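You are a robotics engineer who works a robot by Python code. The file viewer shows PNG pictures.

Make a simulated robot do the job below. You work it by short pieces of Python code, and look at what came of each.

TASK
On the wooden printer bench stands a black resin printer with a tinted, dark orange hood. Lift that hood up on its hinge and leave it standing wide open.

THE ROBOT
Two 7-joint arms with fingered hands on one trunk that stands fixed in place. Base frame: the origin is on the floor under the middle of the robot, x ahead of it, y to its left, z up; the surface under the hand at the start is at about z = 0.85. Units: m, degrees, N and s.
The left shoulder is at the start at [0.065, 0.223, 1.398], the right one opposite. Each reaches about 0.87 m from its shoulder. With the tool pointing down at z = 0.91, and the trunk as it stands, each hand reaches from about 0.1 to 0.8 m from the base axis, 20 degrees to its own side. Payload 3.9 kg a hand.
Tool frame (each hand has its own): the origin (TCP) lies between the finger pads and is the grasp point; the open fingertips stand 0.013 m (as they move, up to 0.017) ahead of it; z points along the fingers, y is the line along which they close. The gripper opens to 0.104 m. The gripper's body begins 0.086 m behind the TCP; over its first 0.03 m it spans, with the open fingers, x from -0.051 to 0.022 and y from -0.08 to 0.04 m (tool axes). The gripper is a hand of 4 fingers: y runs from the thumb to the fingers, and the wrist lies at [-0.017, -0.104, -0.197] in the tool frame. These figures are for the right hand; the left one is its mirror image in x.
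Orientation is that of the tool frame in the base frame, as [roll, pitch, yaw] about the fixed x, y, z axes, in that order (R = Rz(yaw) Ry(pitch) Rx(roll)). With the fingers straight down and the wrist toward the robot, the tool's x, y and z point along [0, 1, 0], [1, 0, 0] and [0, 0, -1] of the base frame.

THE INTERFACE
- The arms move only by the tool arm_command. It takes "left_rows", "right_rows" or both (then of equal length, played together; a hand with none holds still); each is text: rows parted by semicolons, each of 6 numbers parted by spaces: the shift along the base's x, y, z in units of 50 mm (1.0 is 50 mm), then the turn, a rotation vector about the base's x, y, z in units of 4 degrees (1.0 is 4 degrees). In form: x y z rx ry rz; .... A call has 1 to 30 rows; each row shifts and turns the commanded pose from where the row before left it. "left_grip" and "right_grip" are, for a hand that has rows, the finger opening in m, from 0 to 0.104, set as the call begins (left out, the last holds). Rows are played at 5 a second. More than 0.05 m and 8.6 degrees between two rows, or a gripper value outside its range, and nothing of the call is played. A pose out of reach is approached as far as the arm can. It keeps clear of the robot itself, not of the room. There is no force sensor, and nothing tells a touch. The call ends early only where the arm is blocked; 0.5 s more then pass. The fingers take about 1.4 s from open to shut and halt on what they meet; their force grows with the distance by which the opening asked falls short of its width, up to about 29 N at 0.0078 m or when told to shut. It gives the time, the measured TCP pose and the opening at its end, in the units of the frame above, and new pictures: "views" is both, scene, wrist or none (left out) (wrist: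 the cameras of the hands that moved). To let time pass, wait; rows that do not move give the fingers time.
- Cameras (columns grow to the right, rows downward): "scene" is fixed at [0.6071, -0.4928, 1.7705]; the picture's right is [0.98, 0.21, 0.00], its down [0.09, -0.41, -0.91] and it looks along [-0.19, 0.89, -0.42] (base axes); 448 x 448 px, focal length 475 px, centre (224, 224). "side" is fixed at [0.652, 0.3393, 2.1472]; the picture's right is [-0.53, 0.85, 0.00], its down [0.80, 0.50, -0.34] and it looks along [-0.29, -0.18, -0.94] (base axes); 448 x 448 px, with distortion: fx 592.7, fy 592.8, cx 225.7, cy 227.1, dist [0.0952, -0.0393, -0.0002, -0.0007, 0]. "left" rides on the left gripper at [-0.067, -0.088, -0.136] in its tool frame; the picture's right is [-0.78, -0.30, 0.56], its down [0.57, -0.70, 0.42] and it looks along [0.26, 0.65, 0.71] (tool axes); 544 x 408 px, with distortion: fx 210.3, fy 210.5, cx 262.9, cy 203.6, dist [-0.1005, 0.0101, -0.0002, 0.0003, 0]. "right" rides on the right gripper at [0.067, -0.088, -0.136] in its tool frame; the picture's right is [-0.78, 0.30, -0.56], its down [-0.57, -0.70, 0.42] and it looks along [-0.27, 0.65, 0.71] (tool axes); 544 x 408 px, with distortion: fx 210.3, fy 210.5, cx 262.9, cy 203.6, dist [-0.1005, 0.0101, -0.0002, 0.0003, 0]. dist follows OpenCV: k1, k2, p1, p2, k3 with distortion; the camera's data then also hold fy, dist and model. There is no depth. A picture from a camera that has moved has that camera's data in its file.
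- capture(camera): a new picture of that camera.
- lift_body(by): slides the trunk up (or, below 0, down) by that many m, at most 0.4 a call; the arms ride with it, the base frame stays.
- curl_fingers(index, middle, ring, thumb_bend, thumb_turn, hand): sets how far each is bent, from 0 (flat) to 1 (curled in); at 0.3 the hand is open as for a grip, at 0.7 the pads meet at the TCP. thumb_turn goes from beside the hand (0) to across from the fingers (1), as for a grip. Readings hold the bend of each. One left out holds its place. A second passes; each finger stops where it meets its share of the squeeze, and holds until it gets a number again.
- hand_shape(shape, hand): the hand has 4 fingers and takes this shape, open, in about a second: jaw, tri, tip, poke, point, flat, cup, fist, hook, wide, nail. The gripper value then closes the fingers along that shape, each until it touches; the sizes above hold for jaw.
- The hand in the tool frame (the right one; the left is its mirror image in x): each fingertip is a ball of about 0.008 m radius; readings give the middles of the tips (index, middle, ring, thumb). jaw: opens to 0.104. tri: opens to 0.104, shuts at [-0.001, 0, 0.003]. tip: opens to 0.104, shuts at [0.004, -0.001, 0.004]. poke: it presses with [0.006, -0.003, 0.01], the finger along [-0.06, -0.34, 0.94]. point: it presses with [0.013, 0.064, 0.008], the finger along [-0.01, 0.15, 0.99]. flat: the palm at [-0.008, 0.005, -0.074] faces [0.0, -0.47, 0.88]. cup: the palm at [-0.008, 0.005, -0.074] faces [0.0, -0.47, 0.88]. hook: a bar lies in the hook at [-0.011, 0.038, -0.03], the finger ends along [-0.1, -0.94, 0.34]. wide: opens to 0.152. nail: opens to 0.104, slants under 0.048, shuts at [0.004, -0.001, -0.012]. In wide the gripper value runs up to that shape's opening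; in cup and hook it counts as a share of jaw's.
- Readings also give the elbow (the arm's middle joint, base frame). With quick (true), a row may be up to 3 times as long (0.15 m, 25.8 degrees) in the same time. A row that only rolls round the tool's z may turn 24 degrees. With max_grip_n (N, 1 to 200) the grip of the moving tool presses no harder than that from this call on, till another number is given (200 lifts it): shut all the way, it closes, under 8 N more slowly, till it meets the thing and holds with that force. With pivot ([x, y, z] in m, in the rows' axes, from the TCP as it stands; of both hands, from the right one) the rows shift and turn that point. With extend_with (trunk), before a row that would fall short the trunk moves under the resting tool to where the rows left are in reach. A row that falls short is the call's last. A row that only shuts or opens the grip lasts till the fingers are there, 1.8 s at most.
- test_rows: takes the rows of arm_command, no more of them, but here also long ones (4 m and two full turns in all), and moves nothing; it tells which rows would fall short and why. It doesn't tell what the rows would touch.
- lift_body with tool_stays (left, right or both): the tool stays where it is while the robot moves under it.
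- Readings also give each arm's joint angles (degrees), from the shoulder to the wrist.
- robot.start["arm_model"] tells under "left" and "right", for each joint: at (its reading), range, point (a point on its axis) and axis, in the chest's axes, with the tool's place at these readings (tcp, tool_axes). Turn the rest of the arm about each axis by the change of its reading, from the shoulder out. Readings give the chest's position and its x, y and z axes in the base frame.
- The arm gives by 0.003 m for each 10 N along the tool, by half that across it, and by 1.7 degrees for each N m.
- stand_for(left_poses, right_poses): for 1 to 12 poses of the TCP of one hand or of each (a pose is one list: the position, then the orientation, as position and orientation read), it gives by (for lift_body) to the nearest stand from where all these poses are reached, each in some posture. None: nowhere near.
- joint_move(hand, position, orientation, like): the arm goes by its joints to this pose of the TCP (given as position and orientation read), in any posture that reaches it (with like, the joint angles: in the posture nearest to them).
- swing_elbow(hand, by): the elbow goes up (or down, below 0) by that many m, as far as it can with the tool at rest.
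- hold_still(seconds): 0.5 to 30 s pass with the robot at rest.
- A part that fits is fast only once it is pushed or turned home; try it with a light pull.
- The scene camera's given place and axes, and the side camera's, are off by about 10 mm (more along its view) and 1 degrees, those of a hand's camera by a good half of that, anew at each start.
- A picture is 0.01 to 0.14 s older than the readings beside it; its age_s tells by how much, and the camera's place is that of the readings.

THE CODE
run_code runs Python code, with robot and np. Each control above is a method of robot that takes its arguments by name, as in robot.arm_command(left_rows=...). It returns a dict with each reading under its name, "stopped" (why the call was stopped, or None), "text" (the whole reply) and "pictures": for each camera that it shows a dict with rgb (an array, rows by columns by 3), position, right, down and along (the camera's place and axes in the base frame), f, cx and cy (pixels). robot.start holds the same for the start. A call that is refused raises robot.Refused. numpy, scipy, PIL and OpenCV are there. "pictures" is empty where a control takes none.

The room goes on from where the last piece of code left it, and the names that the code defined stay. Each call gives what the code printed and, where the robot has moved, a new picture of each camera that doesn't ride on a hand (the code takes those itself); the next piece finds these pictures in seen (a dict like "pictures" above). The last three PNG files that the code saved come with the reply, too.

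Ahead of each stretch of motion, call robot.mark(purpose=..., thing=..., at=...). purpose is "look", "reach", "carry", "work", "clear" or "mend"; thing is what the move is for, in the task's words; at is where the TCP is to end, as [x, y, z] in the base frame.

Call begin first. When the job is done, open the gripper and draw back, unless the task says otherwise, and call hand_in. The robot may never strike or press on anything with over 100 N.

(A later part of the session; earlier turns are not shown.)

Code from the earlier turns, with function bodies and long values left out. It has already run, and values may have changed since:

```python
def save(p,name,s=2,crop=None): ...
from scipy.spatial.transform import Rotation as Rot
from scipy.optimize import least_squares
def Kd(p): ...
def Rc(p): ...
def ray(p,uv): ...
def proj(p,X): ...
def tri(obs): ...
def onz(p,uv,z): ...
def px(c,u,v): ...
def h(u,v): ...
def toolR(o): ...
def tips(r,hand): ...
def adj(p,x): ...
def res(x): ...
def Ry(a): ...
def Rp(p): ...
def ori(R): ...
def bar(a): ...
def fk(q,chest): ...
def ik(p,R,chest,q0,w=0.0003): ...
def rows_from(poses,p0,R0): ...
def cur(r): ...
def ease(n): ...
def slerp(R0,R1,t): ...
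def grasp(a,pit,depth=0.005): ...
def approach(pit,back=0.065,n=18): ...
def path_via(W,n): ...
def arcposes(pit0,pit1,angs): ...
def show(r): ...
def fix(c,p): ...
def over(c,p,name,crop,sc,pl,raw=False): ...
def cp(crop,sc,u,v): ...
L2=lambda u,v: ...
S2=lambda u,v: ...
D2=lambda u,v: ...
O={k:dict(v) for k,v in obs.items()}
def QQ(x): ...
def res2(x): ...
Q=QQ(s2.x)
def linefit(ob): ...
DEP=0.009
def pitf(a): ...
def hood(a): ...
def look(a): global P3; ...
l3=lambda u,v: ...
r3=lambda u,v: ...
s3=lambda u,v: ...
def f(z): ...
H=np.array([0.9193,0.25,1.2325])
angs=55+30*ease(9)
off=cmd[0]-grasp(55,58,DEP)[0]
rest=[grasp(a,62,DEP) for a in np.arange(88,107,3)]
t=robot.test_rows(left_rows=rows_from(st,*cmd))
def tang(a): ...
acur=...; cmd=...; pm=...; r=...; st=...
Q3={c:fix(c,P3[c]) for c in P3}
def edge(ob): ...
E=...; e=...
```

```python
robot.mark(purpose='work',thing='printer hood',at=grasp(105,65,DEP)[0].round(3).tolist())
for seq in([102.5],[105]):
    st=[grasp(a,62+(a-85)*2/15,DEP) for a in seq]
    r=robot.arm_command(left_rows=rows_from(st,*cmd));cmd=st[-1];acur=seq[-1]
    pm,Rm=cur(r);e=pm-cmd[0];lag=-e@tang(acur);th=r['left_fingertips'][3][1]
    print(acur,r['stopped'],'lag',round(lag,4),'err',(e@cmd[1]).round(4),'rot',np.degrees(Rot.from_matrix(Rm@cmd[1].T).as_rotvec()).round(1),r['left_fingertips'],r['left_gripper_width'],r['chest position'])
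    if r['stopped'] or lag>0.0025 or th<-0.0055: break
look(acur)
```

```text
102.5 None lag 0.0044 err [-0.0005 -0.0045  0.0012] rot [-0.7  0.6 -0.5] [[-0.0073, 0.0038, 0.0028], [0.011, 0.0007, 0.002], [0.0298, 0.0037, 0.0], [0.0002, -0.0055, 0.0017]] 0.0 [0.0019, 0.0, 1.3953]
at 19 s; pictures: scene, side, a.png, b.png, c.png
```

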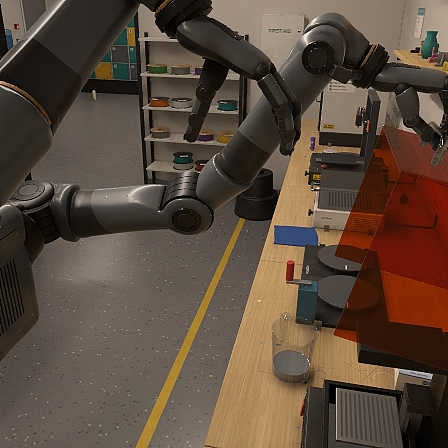

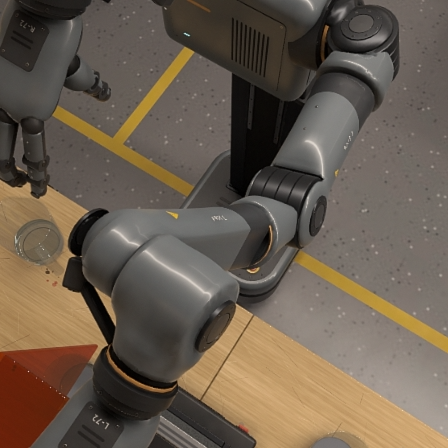

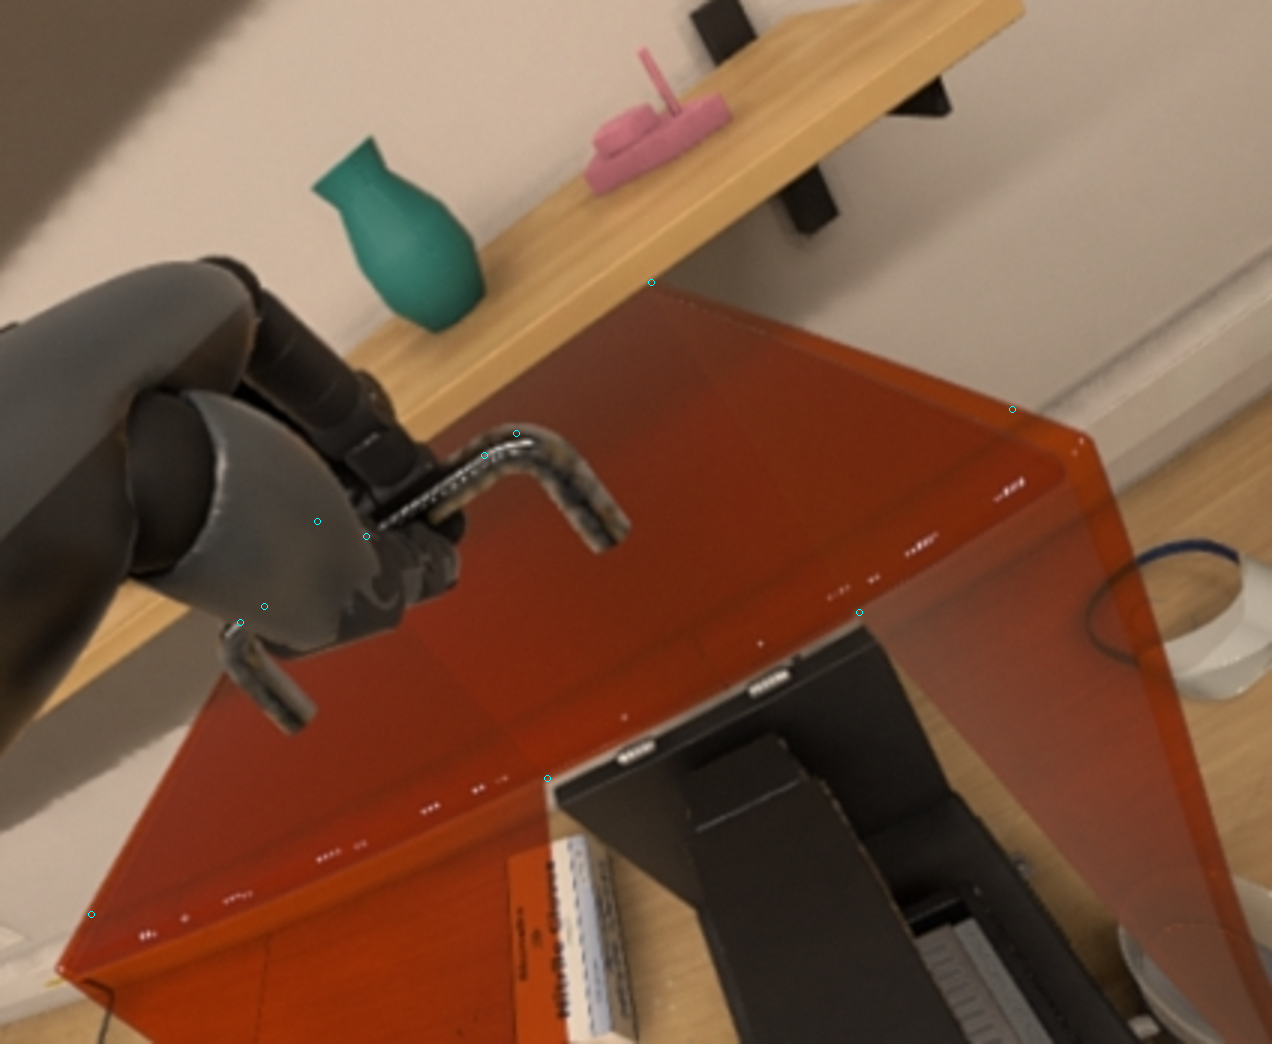

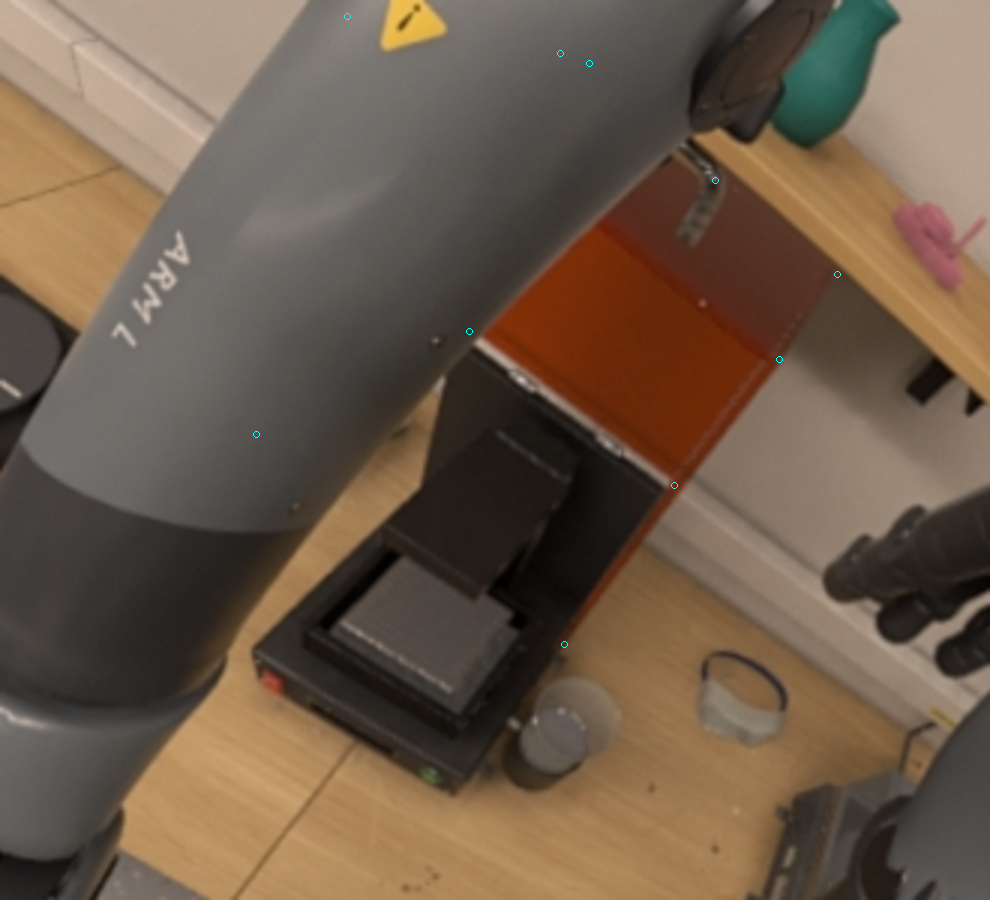

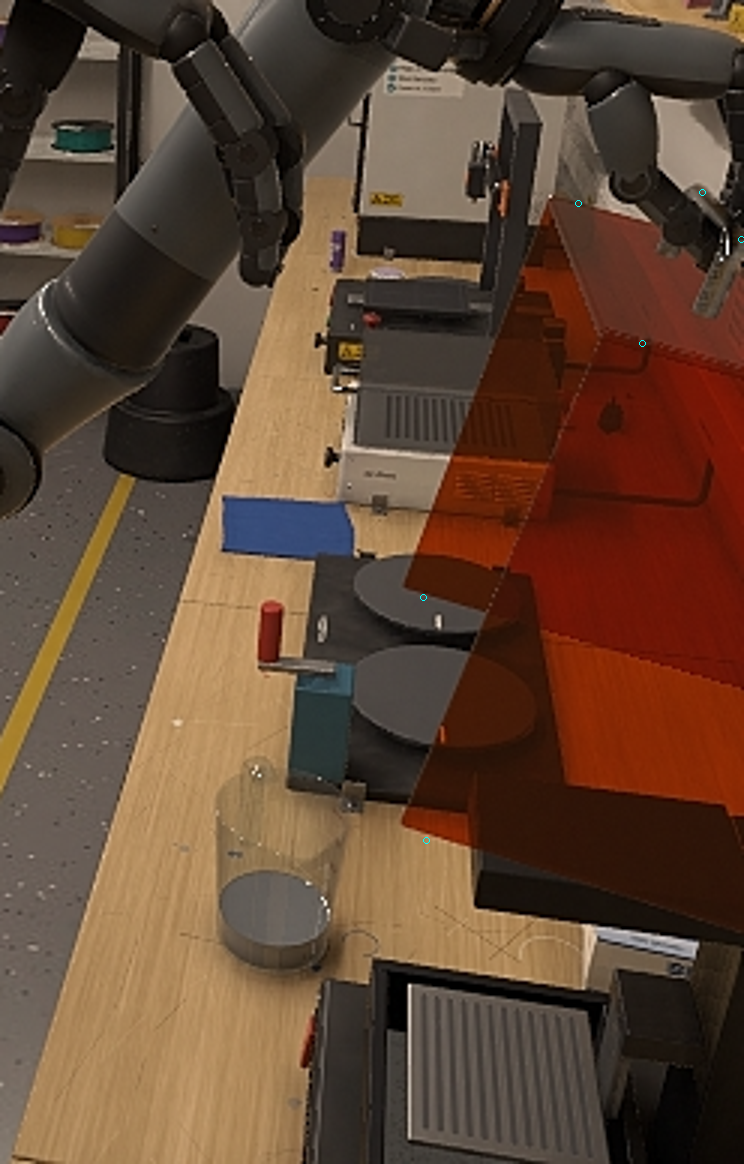

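```python
st=[grasp(101.6,64.3,DEP)]
robot.mark(purpose='clear',thing='printer hood',at=st[-1][0].round(3).tolist())
r=robot.arm_command(left_rows=rows_from(st*4,*cmd),left_grip=0.028);cmd=st[-1];show(r)
Pa=robot.capture(camera='scene')['pictures']['scene']
look(101.7)
```

```text
{'stopped': None, 'clock': 21.0, 'left_position': [0.7669, 0.2383, 1.59], 'left_orientation': [154.6, 0.2, 89.6], 'left_gripper_width': 0.0287, 'left_bend': [0.59, 0.59, 0.59, 0.59, 1.0], 'left_fingertips': [[-0.0092, 0.0205, 0.0042], [0.0103, 0.022, 0.0023], [0.0316, 0.022, 0.0002], [-0.0001, -0.022, 0.0024]], 'left_joint angles': [87.6, 25.6, -0.4, 60.3, 16.2, -85.1, 10.8], 'left_elbow': [0.3793, 0.2511, 1.4423], 'chest position': [0.0006, -0.0003, 1.3967]}
at 21 s; pictures: scene, side, a.png, b.png, c.png
```

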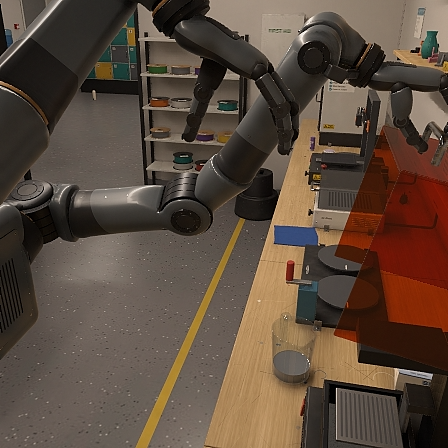

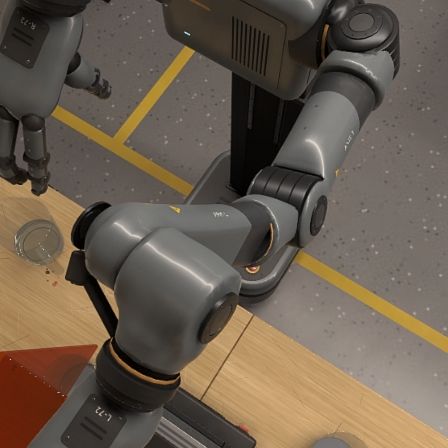

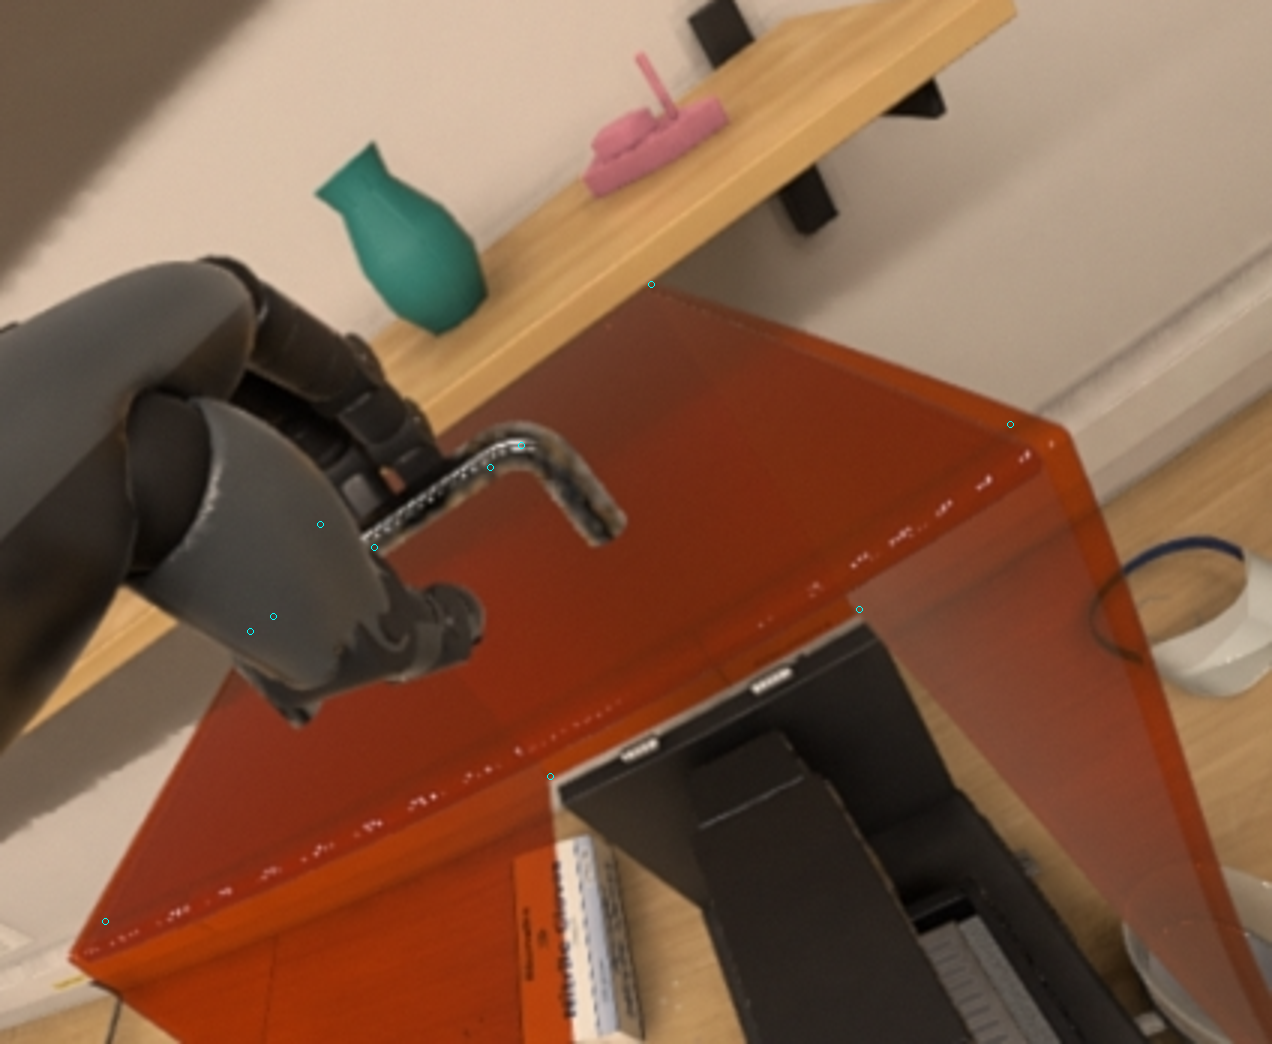

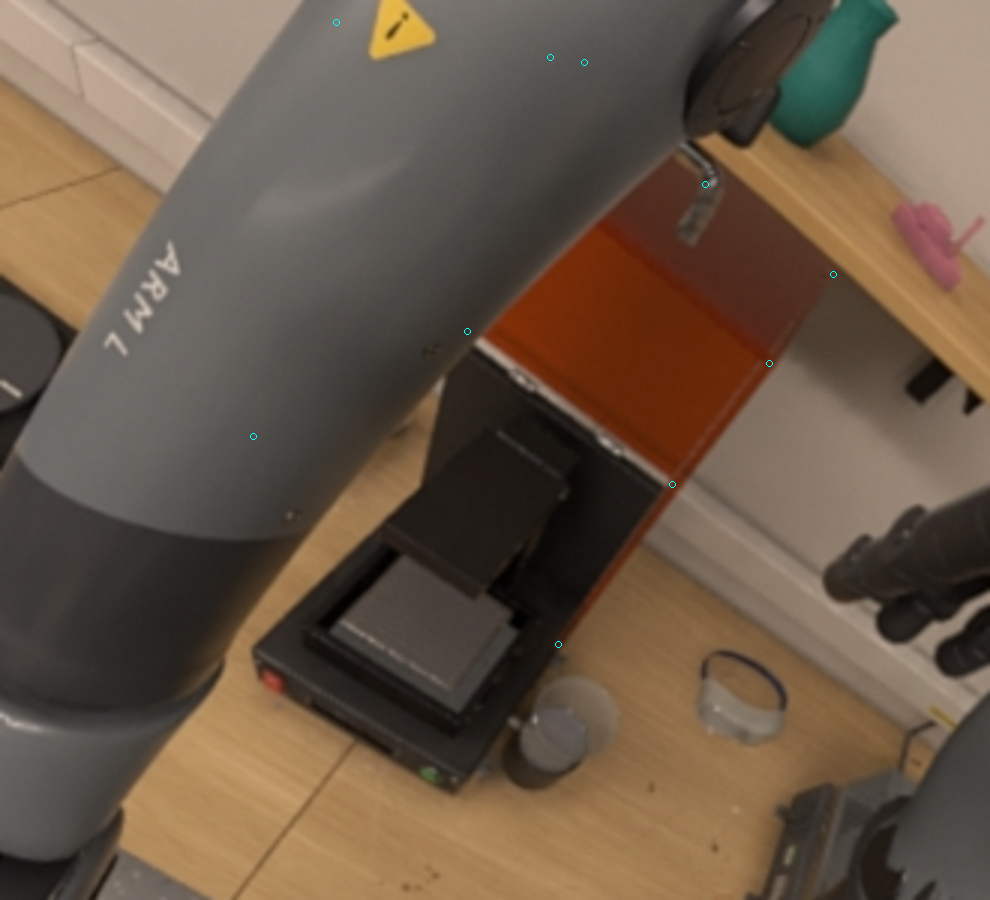

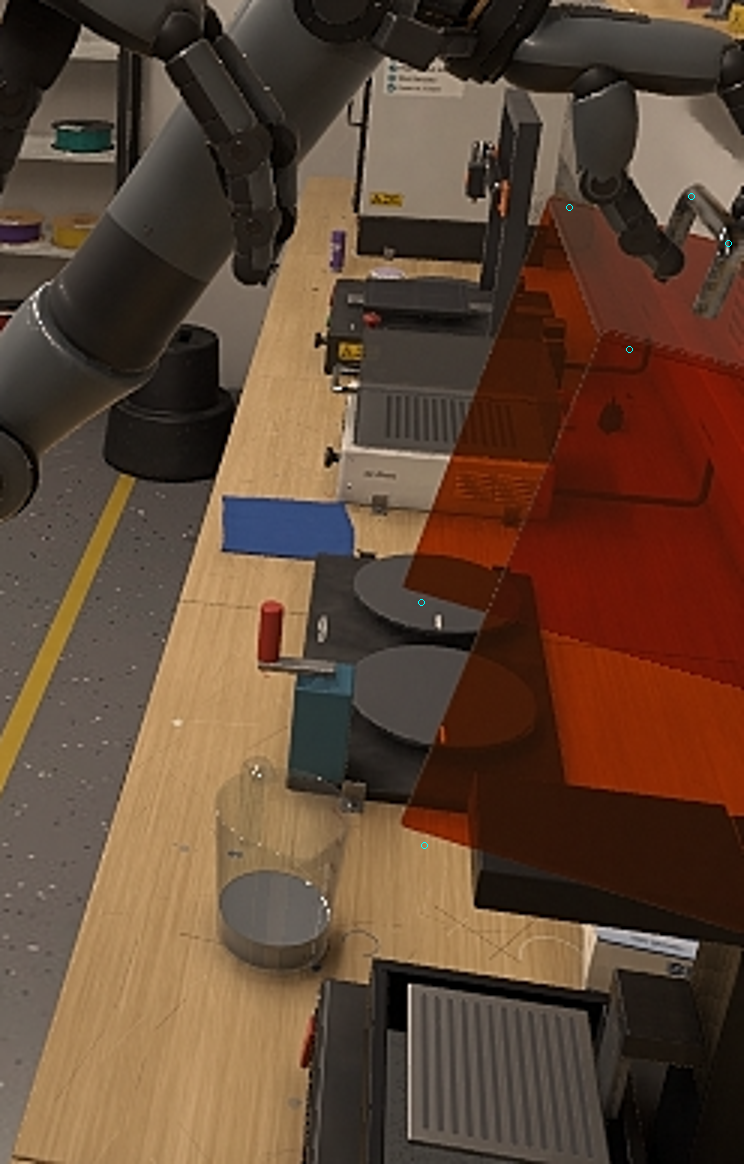

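```python
p,R=cmd;zt=R[:,2]
s1=[(p-zt*d,R) for d in(0.012,0.032,0.055)]
p1=s1[-1][0];end=np.array([0.53,0.32,1.65]);c=p1+np.array([-0.06,0.0,0.035])
s2_=[((1-t)**2*p1+2*t*(1-t)*c+t*t*end,Rp(64.3-10*t)) for t in ease(9)]
t=robot.test_rows(left_rows=rows_from(s1+s2_,*cmd));print(t['text'])
if t['text'].startswith('every'):
    robot.mark(purpose='clear',thing='printer hood',at=end.tolist())
    r=robot.arm_command(left_rows=rows_from(s1,*cmd));cmd=s1[-1];show(r)
    if r['stopped'] is None:
        r=robot.arm_command(left_rows=rows_from(s2_,*cmd),left_grip=0.104);cmd=s2_[-1];show(r)
    look(101.7)
```

```text
every row is in reach
left fingertips at the last pose, as now bent (base frame): [[0.547, 0.311, 1.659], [0.548, 0.331, 1.66], [0.546, 0.351, 1.663], [0.512, 0.32, 1.635]]
{'stopped': None, 'clock': 22.7, 'left_position': [0.7424, 0.2392, 1.6399], 'left_orientation': [154.4, 0.2, 89.5], 'left_gripper_width': 0.0287, 'left_bend': [0.59, 0.59, 0.59, 0.59, 1.0], 'left_fingertips': [[-0.0092, 0.0205, 0.0042], [0.0103, 0.022, 0.0023], [0.0316, 0.022, 0.0002], [-0.0001, -0.022, 0.0024]], 'left_joint angles': [94.0, 27.1, -0.5, 57.6, 17.1, -89.0, 10.3], 'left_elbow': [0.3723, 0.2466, 1.4777], 'chest position': [0.0006, -0.0003, 1.3967]}
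{'stopped': None, 'clock': 25.6, 'left_position': [0.5271, 0.323, 1.6483], 'left_orientation': [144.6, 0.3, 89.9], 'left_gripper_width': 0.1025, 'left_bend': [0.33, 0.3, 0.3, 0.3, 0.97], 'left_fingertips': [[-0.0124, 0.0552, 0.0035], [0.0112, 0.0597, 0.0031], [0.0355, 0.0601, -0.0001], [-0.0008, -0.0601, 0.0015]], 'left_joint angles': [72.4, 41.5, 13.9, 112.5, 32.5, -115.4, 16.4], 'left_elbow': [0.3496, 0.3565, 1.399], 'chest position': [-0.0007, 0.0005, 1.3963]}
at 26 s; pictures: scene, side, a.png, b.png, c.png
```

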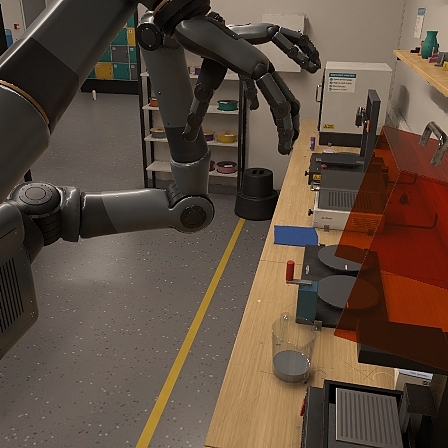

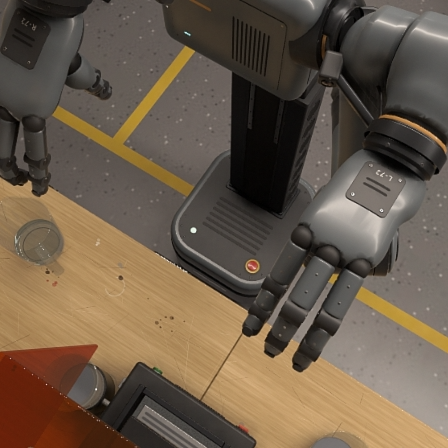

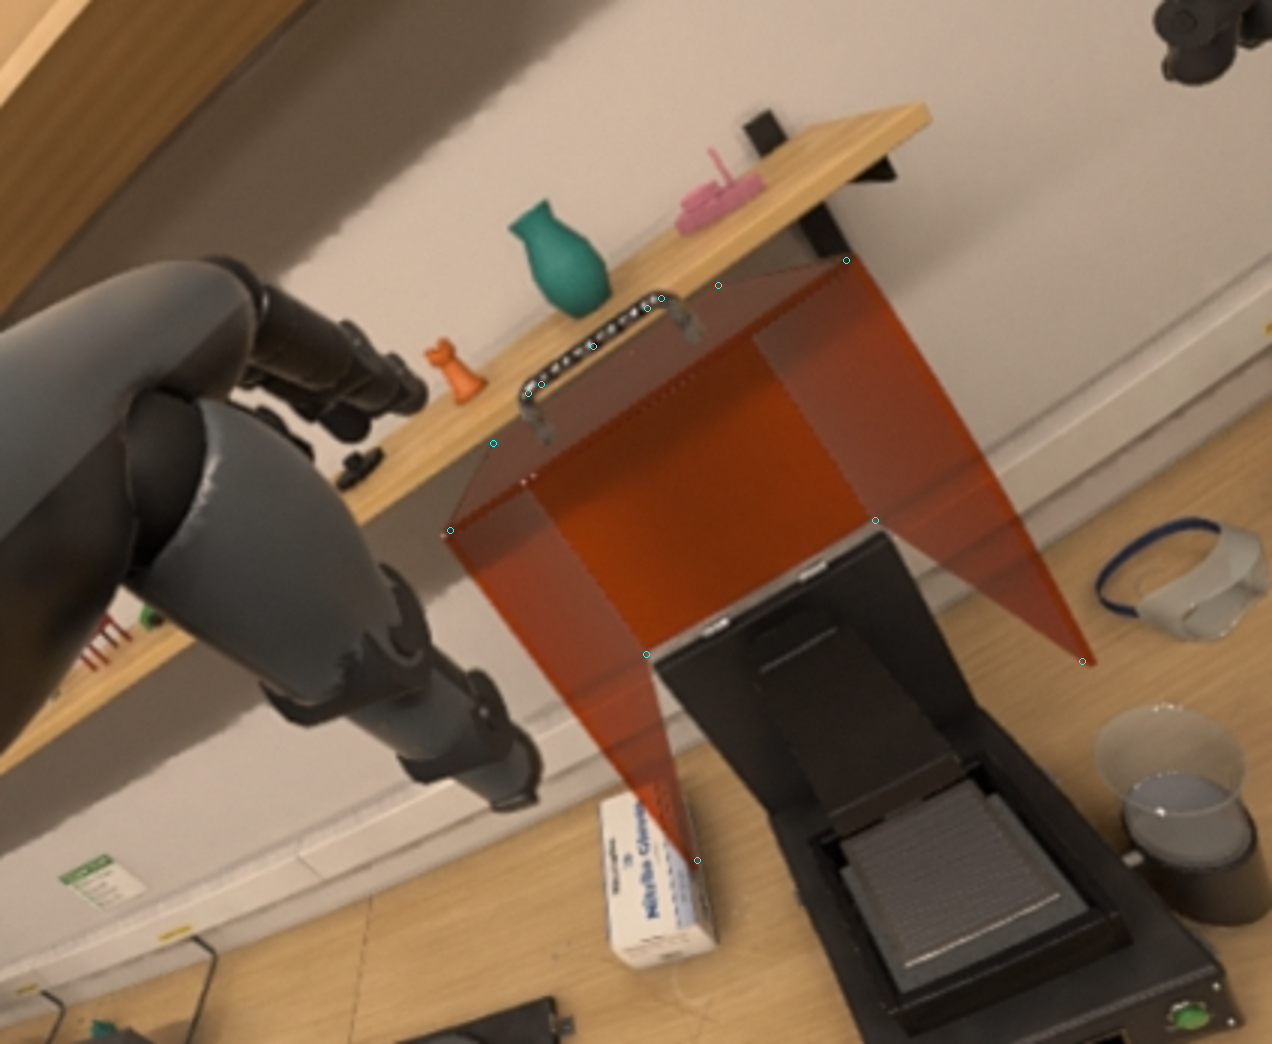

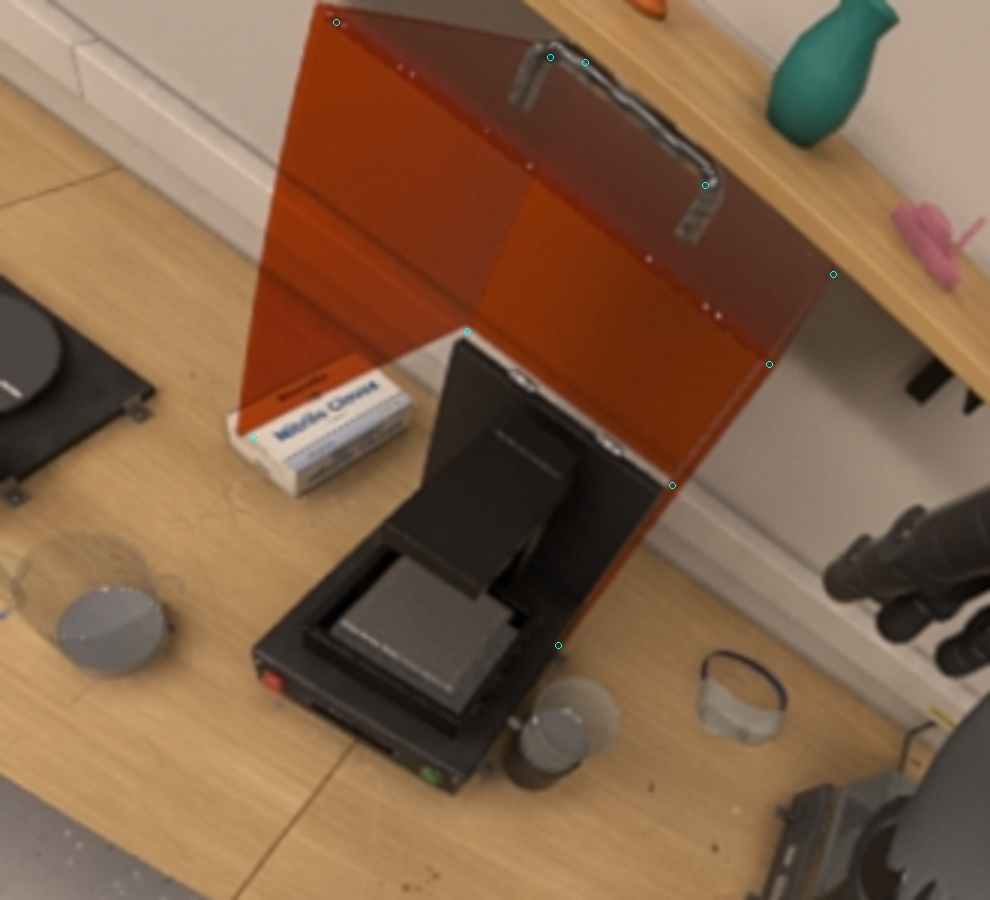

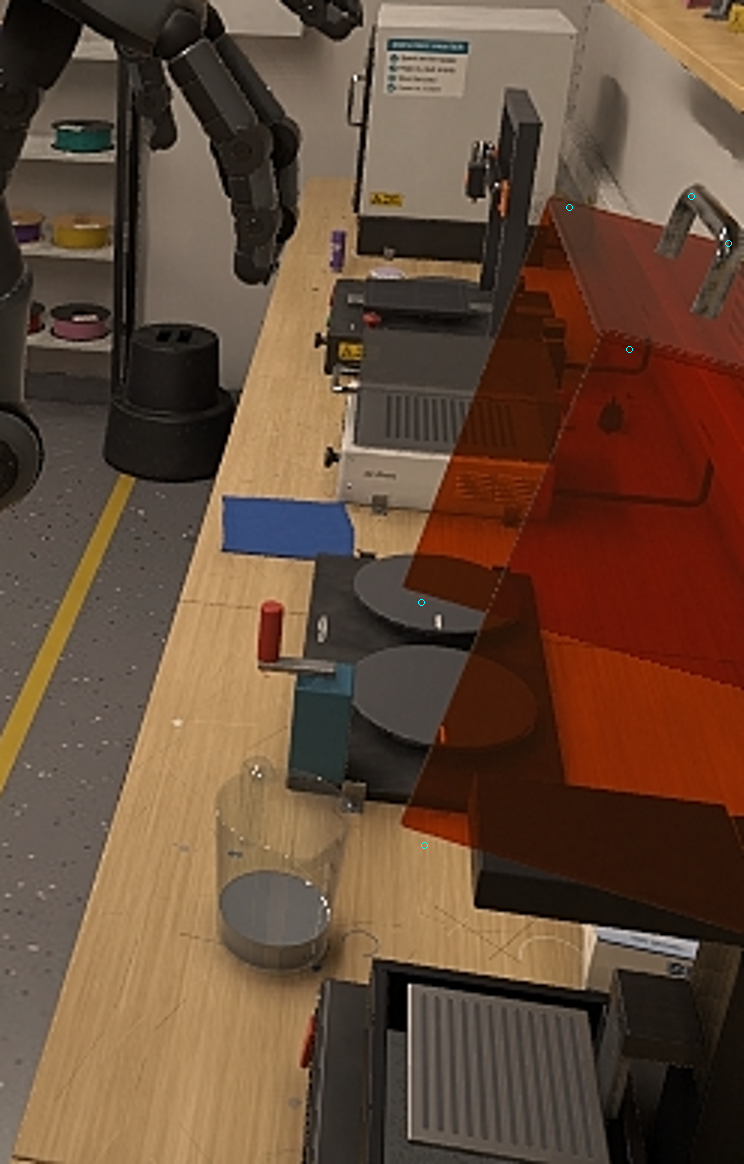

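Request:
hand_in()

```text
Handed in.
```

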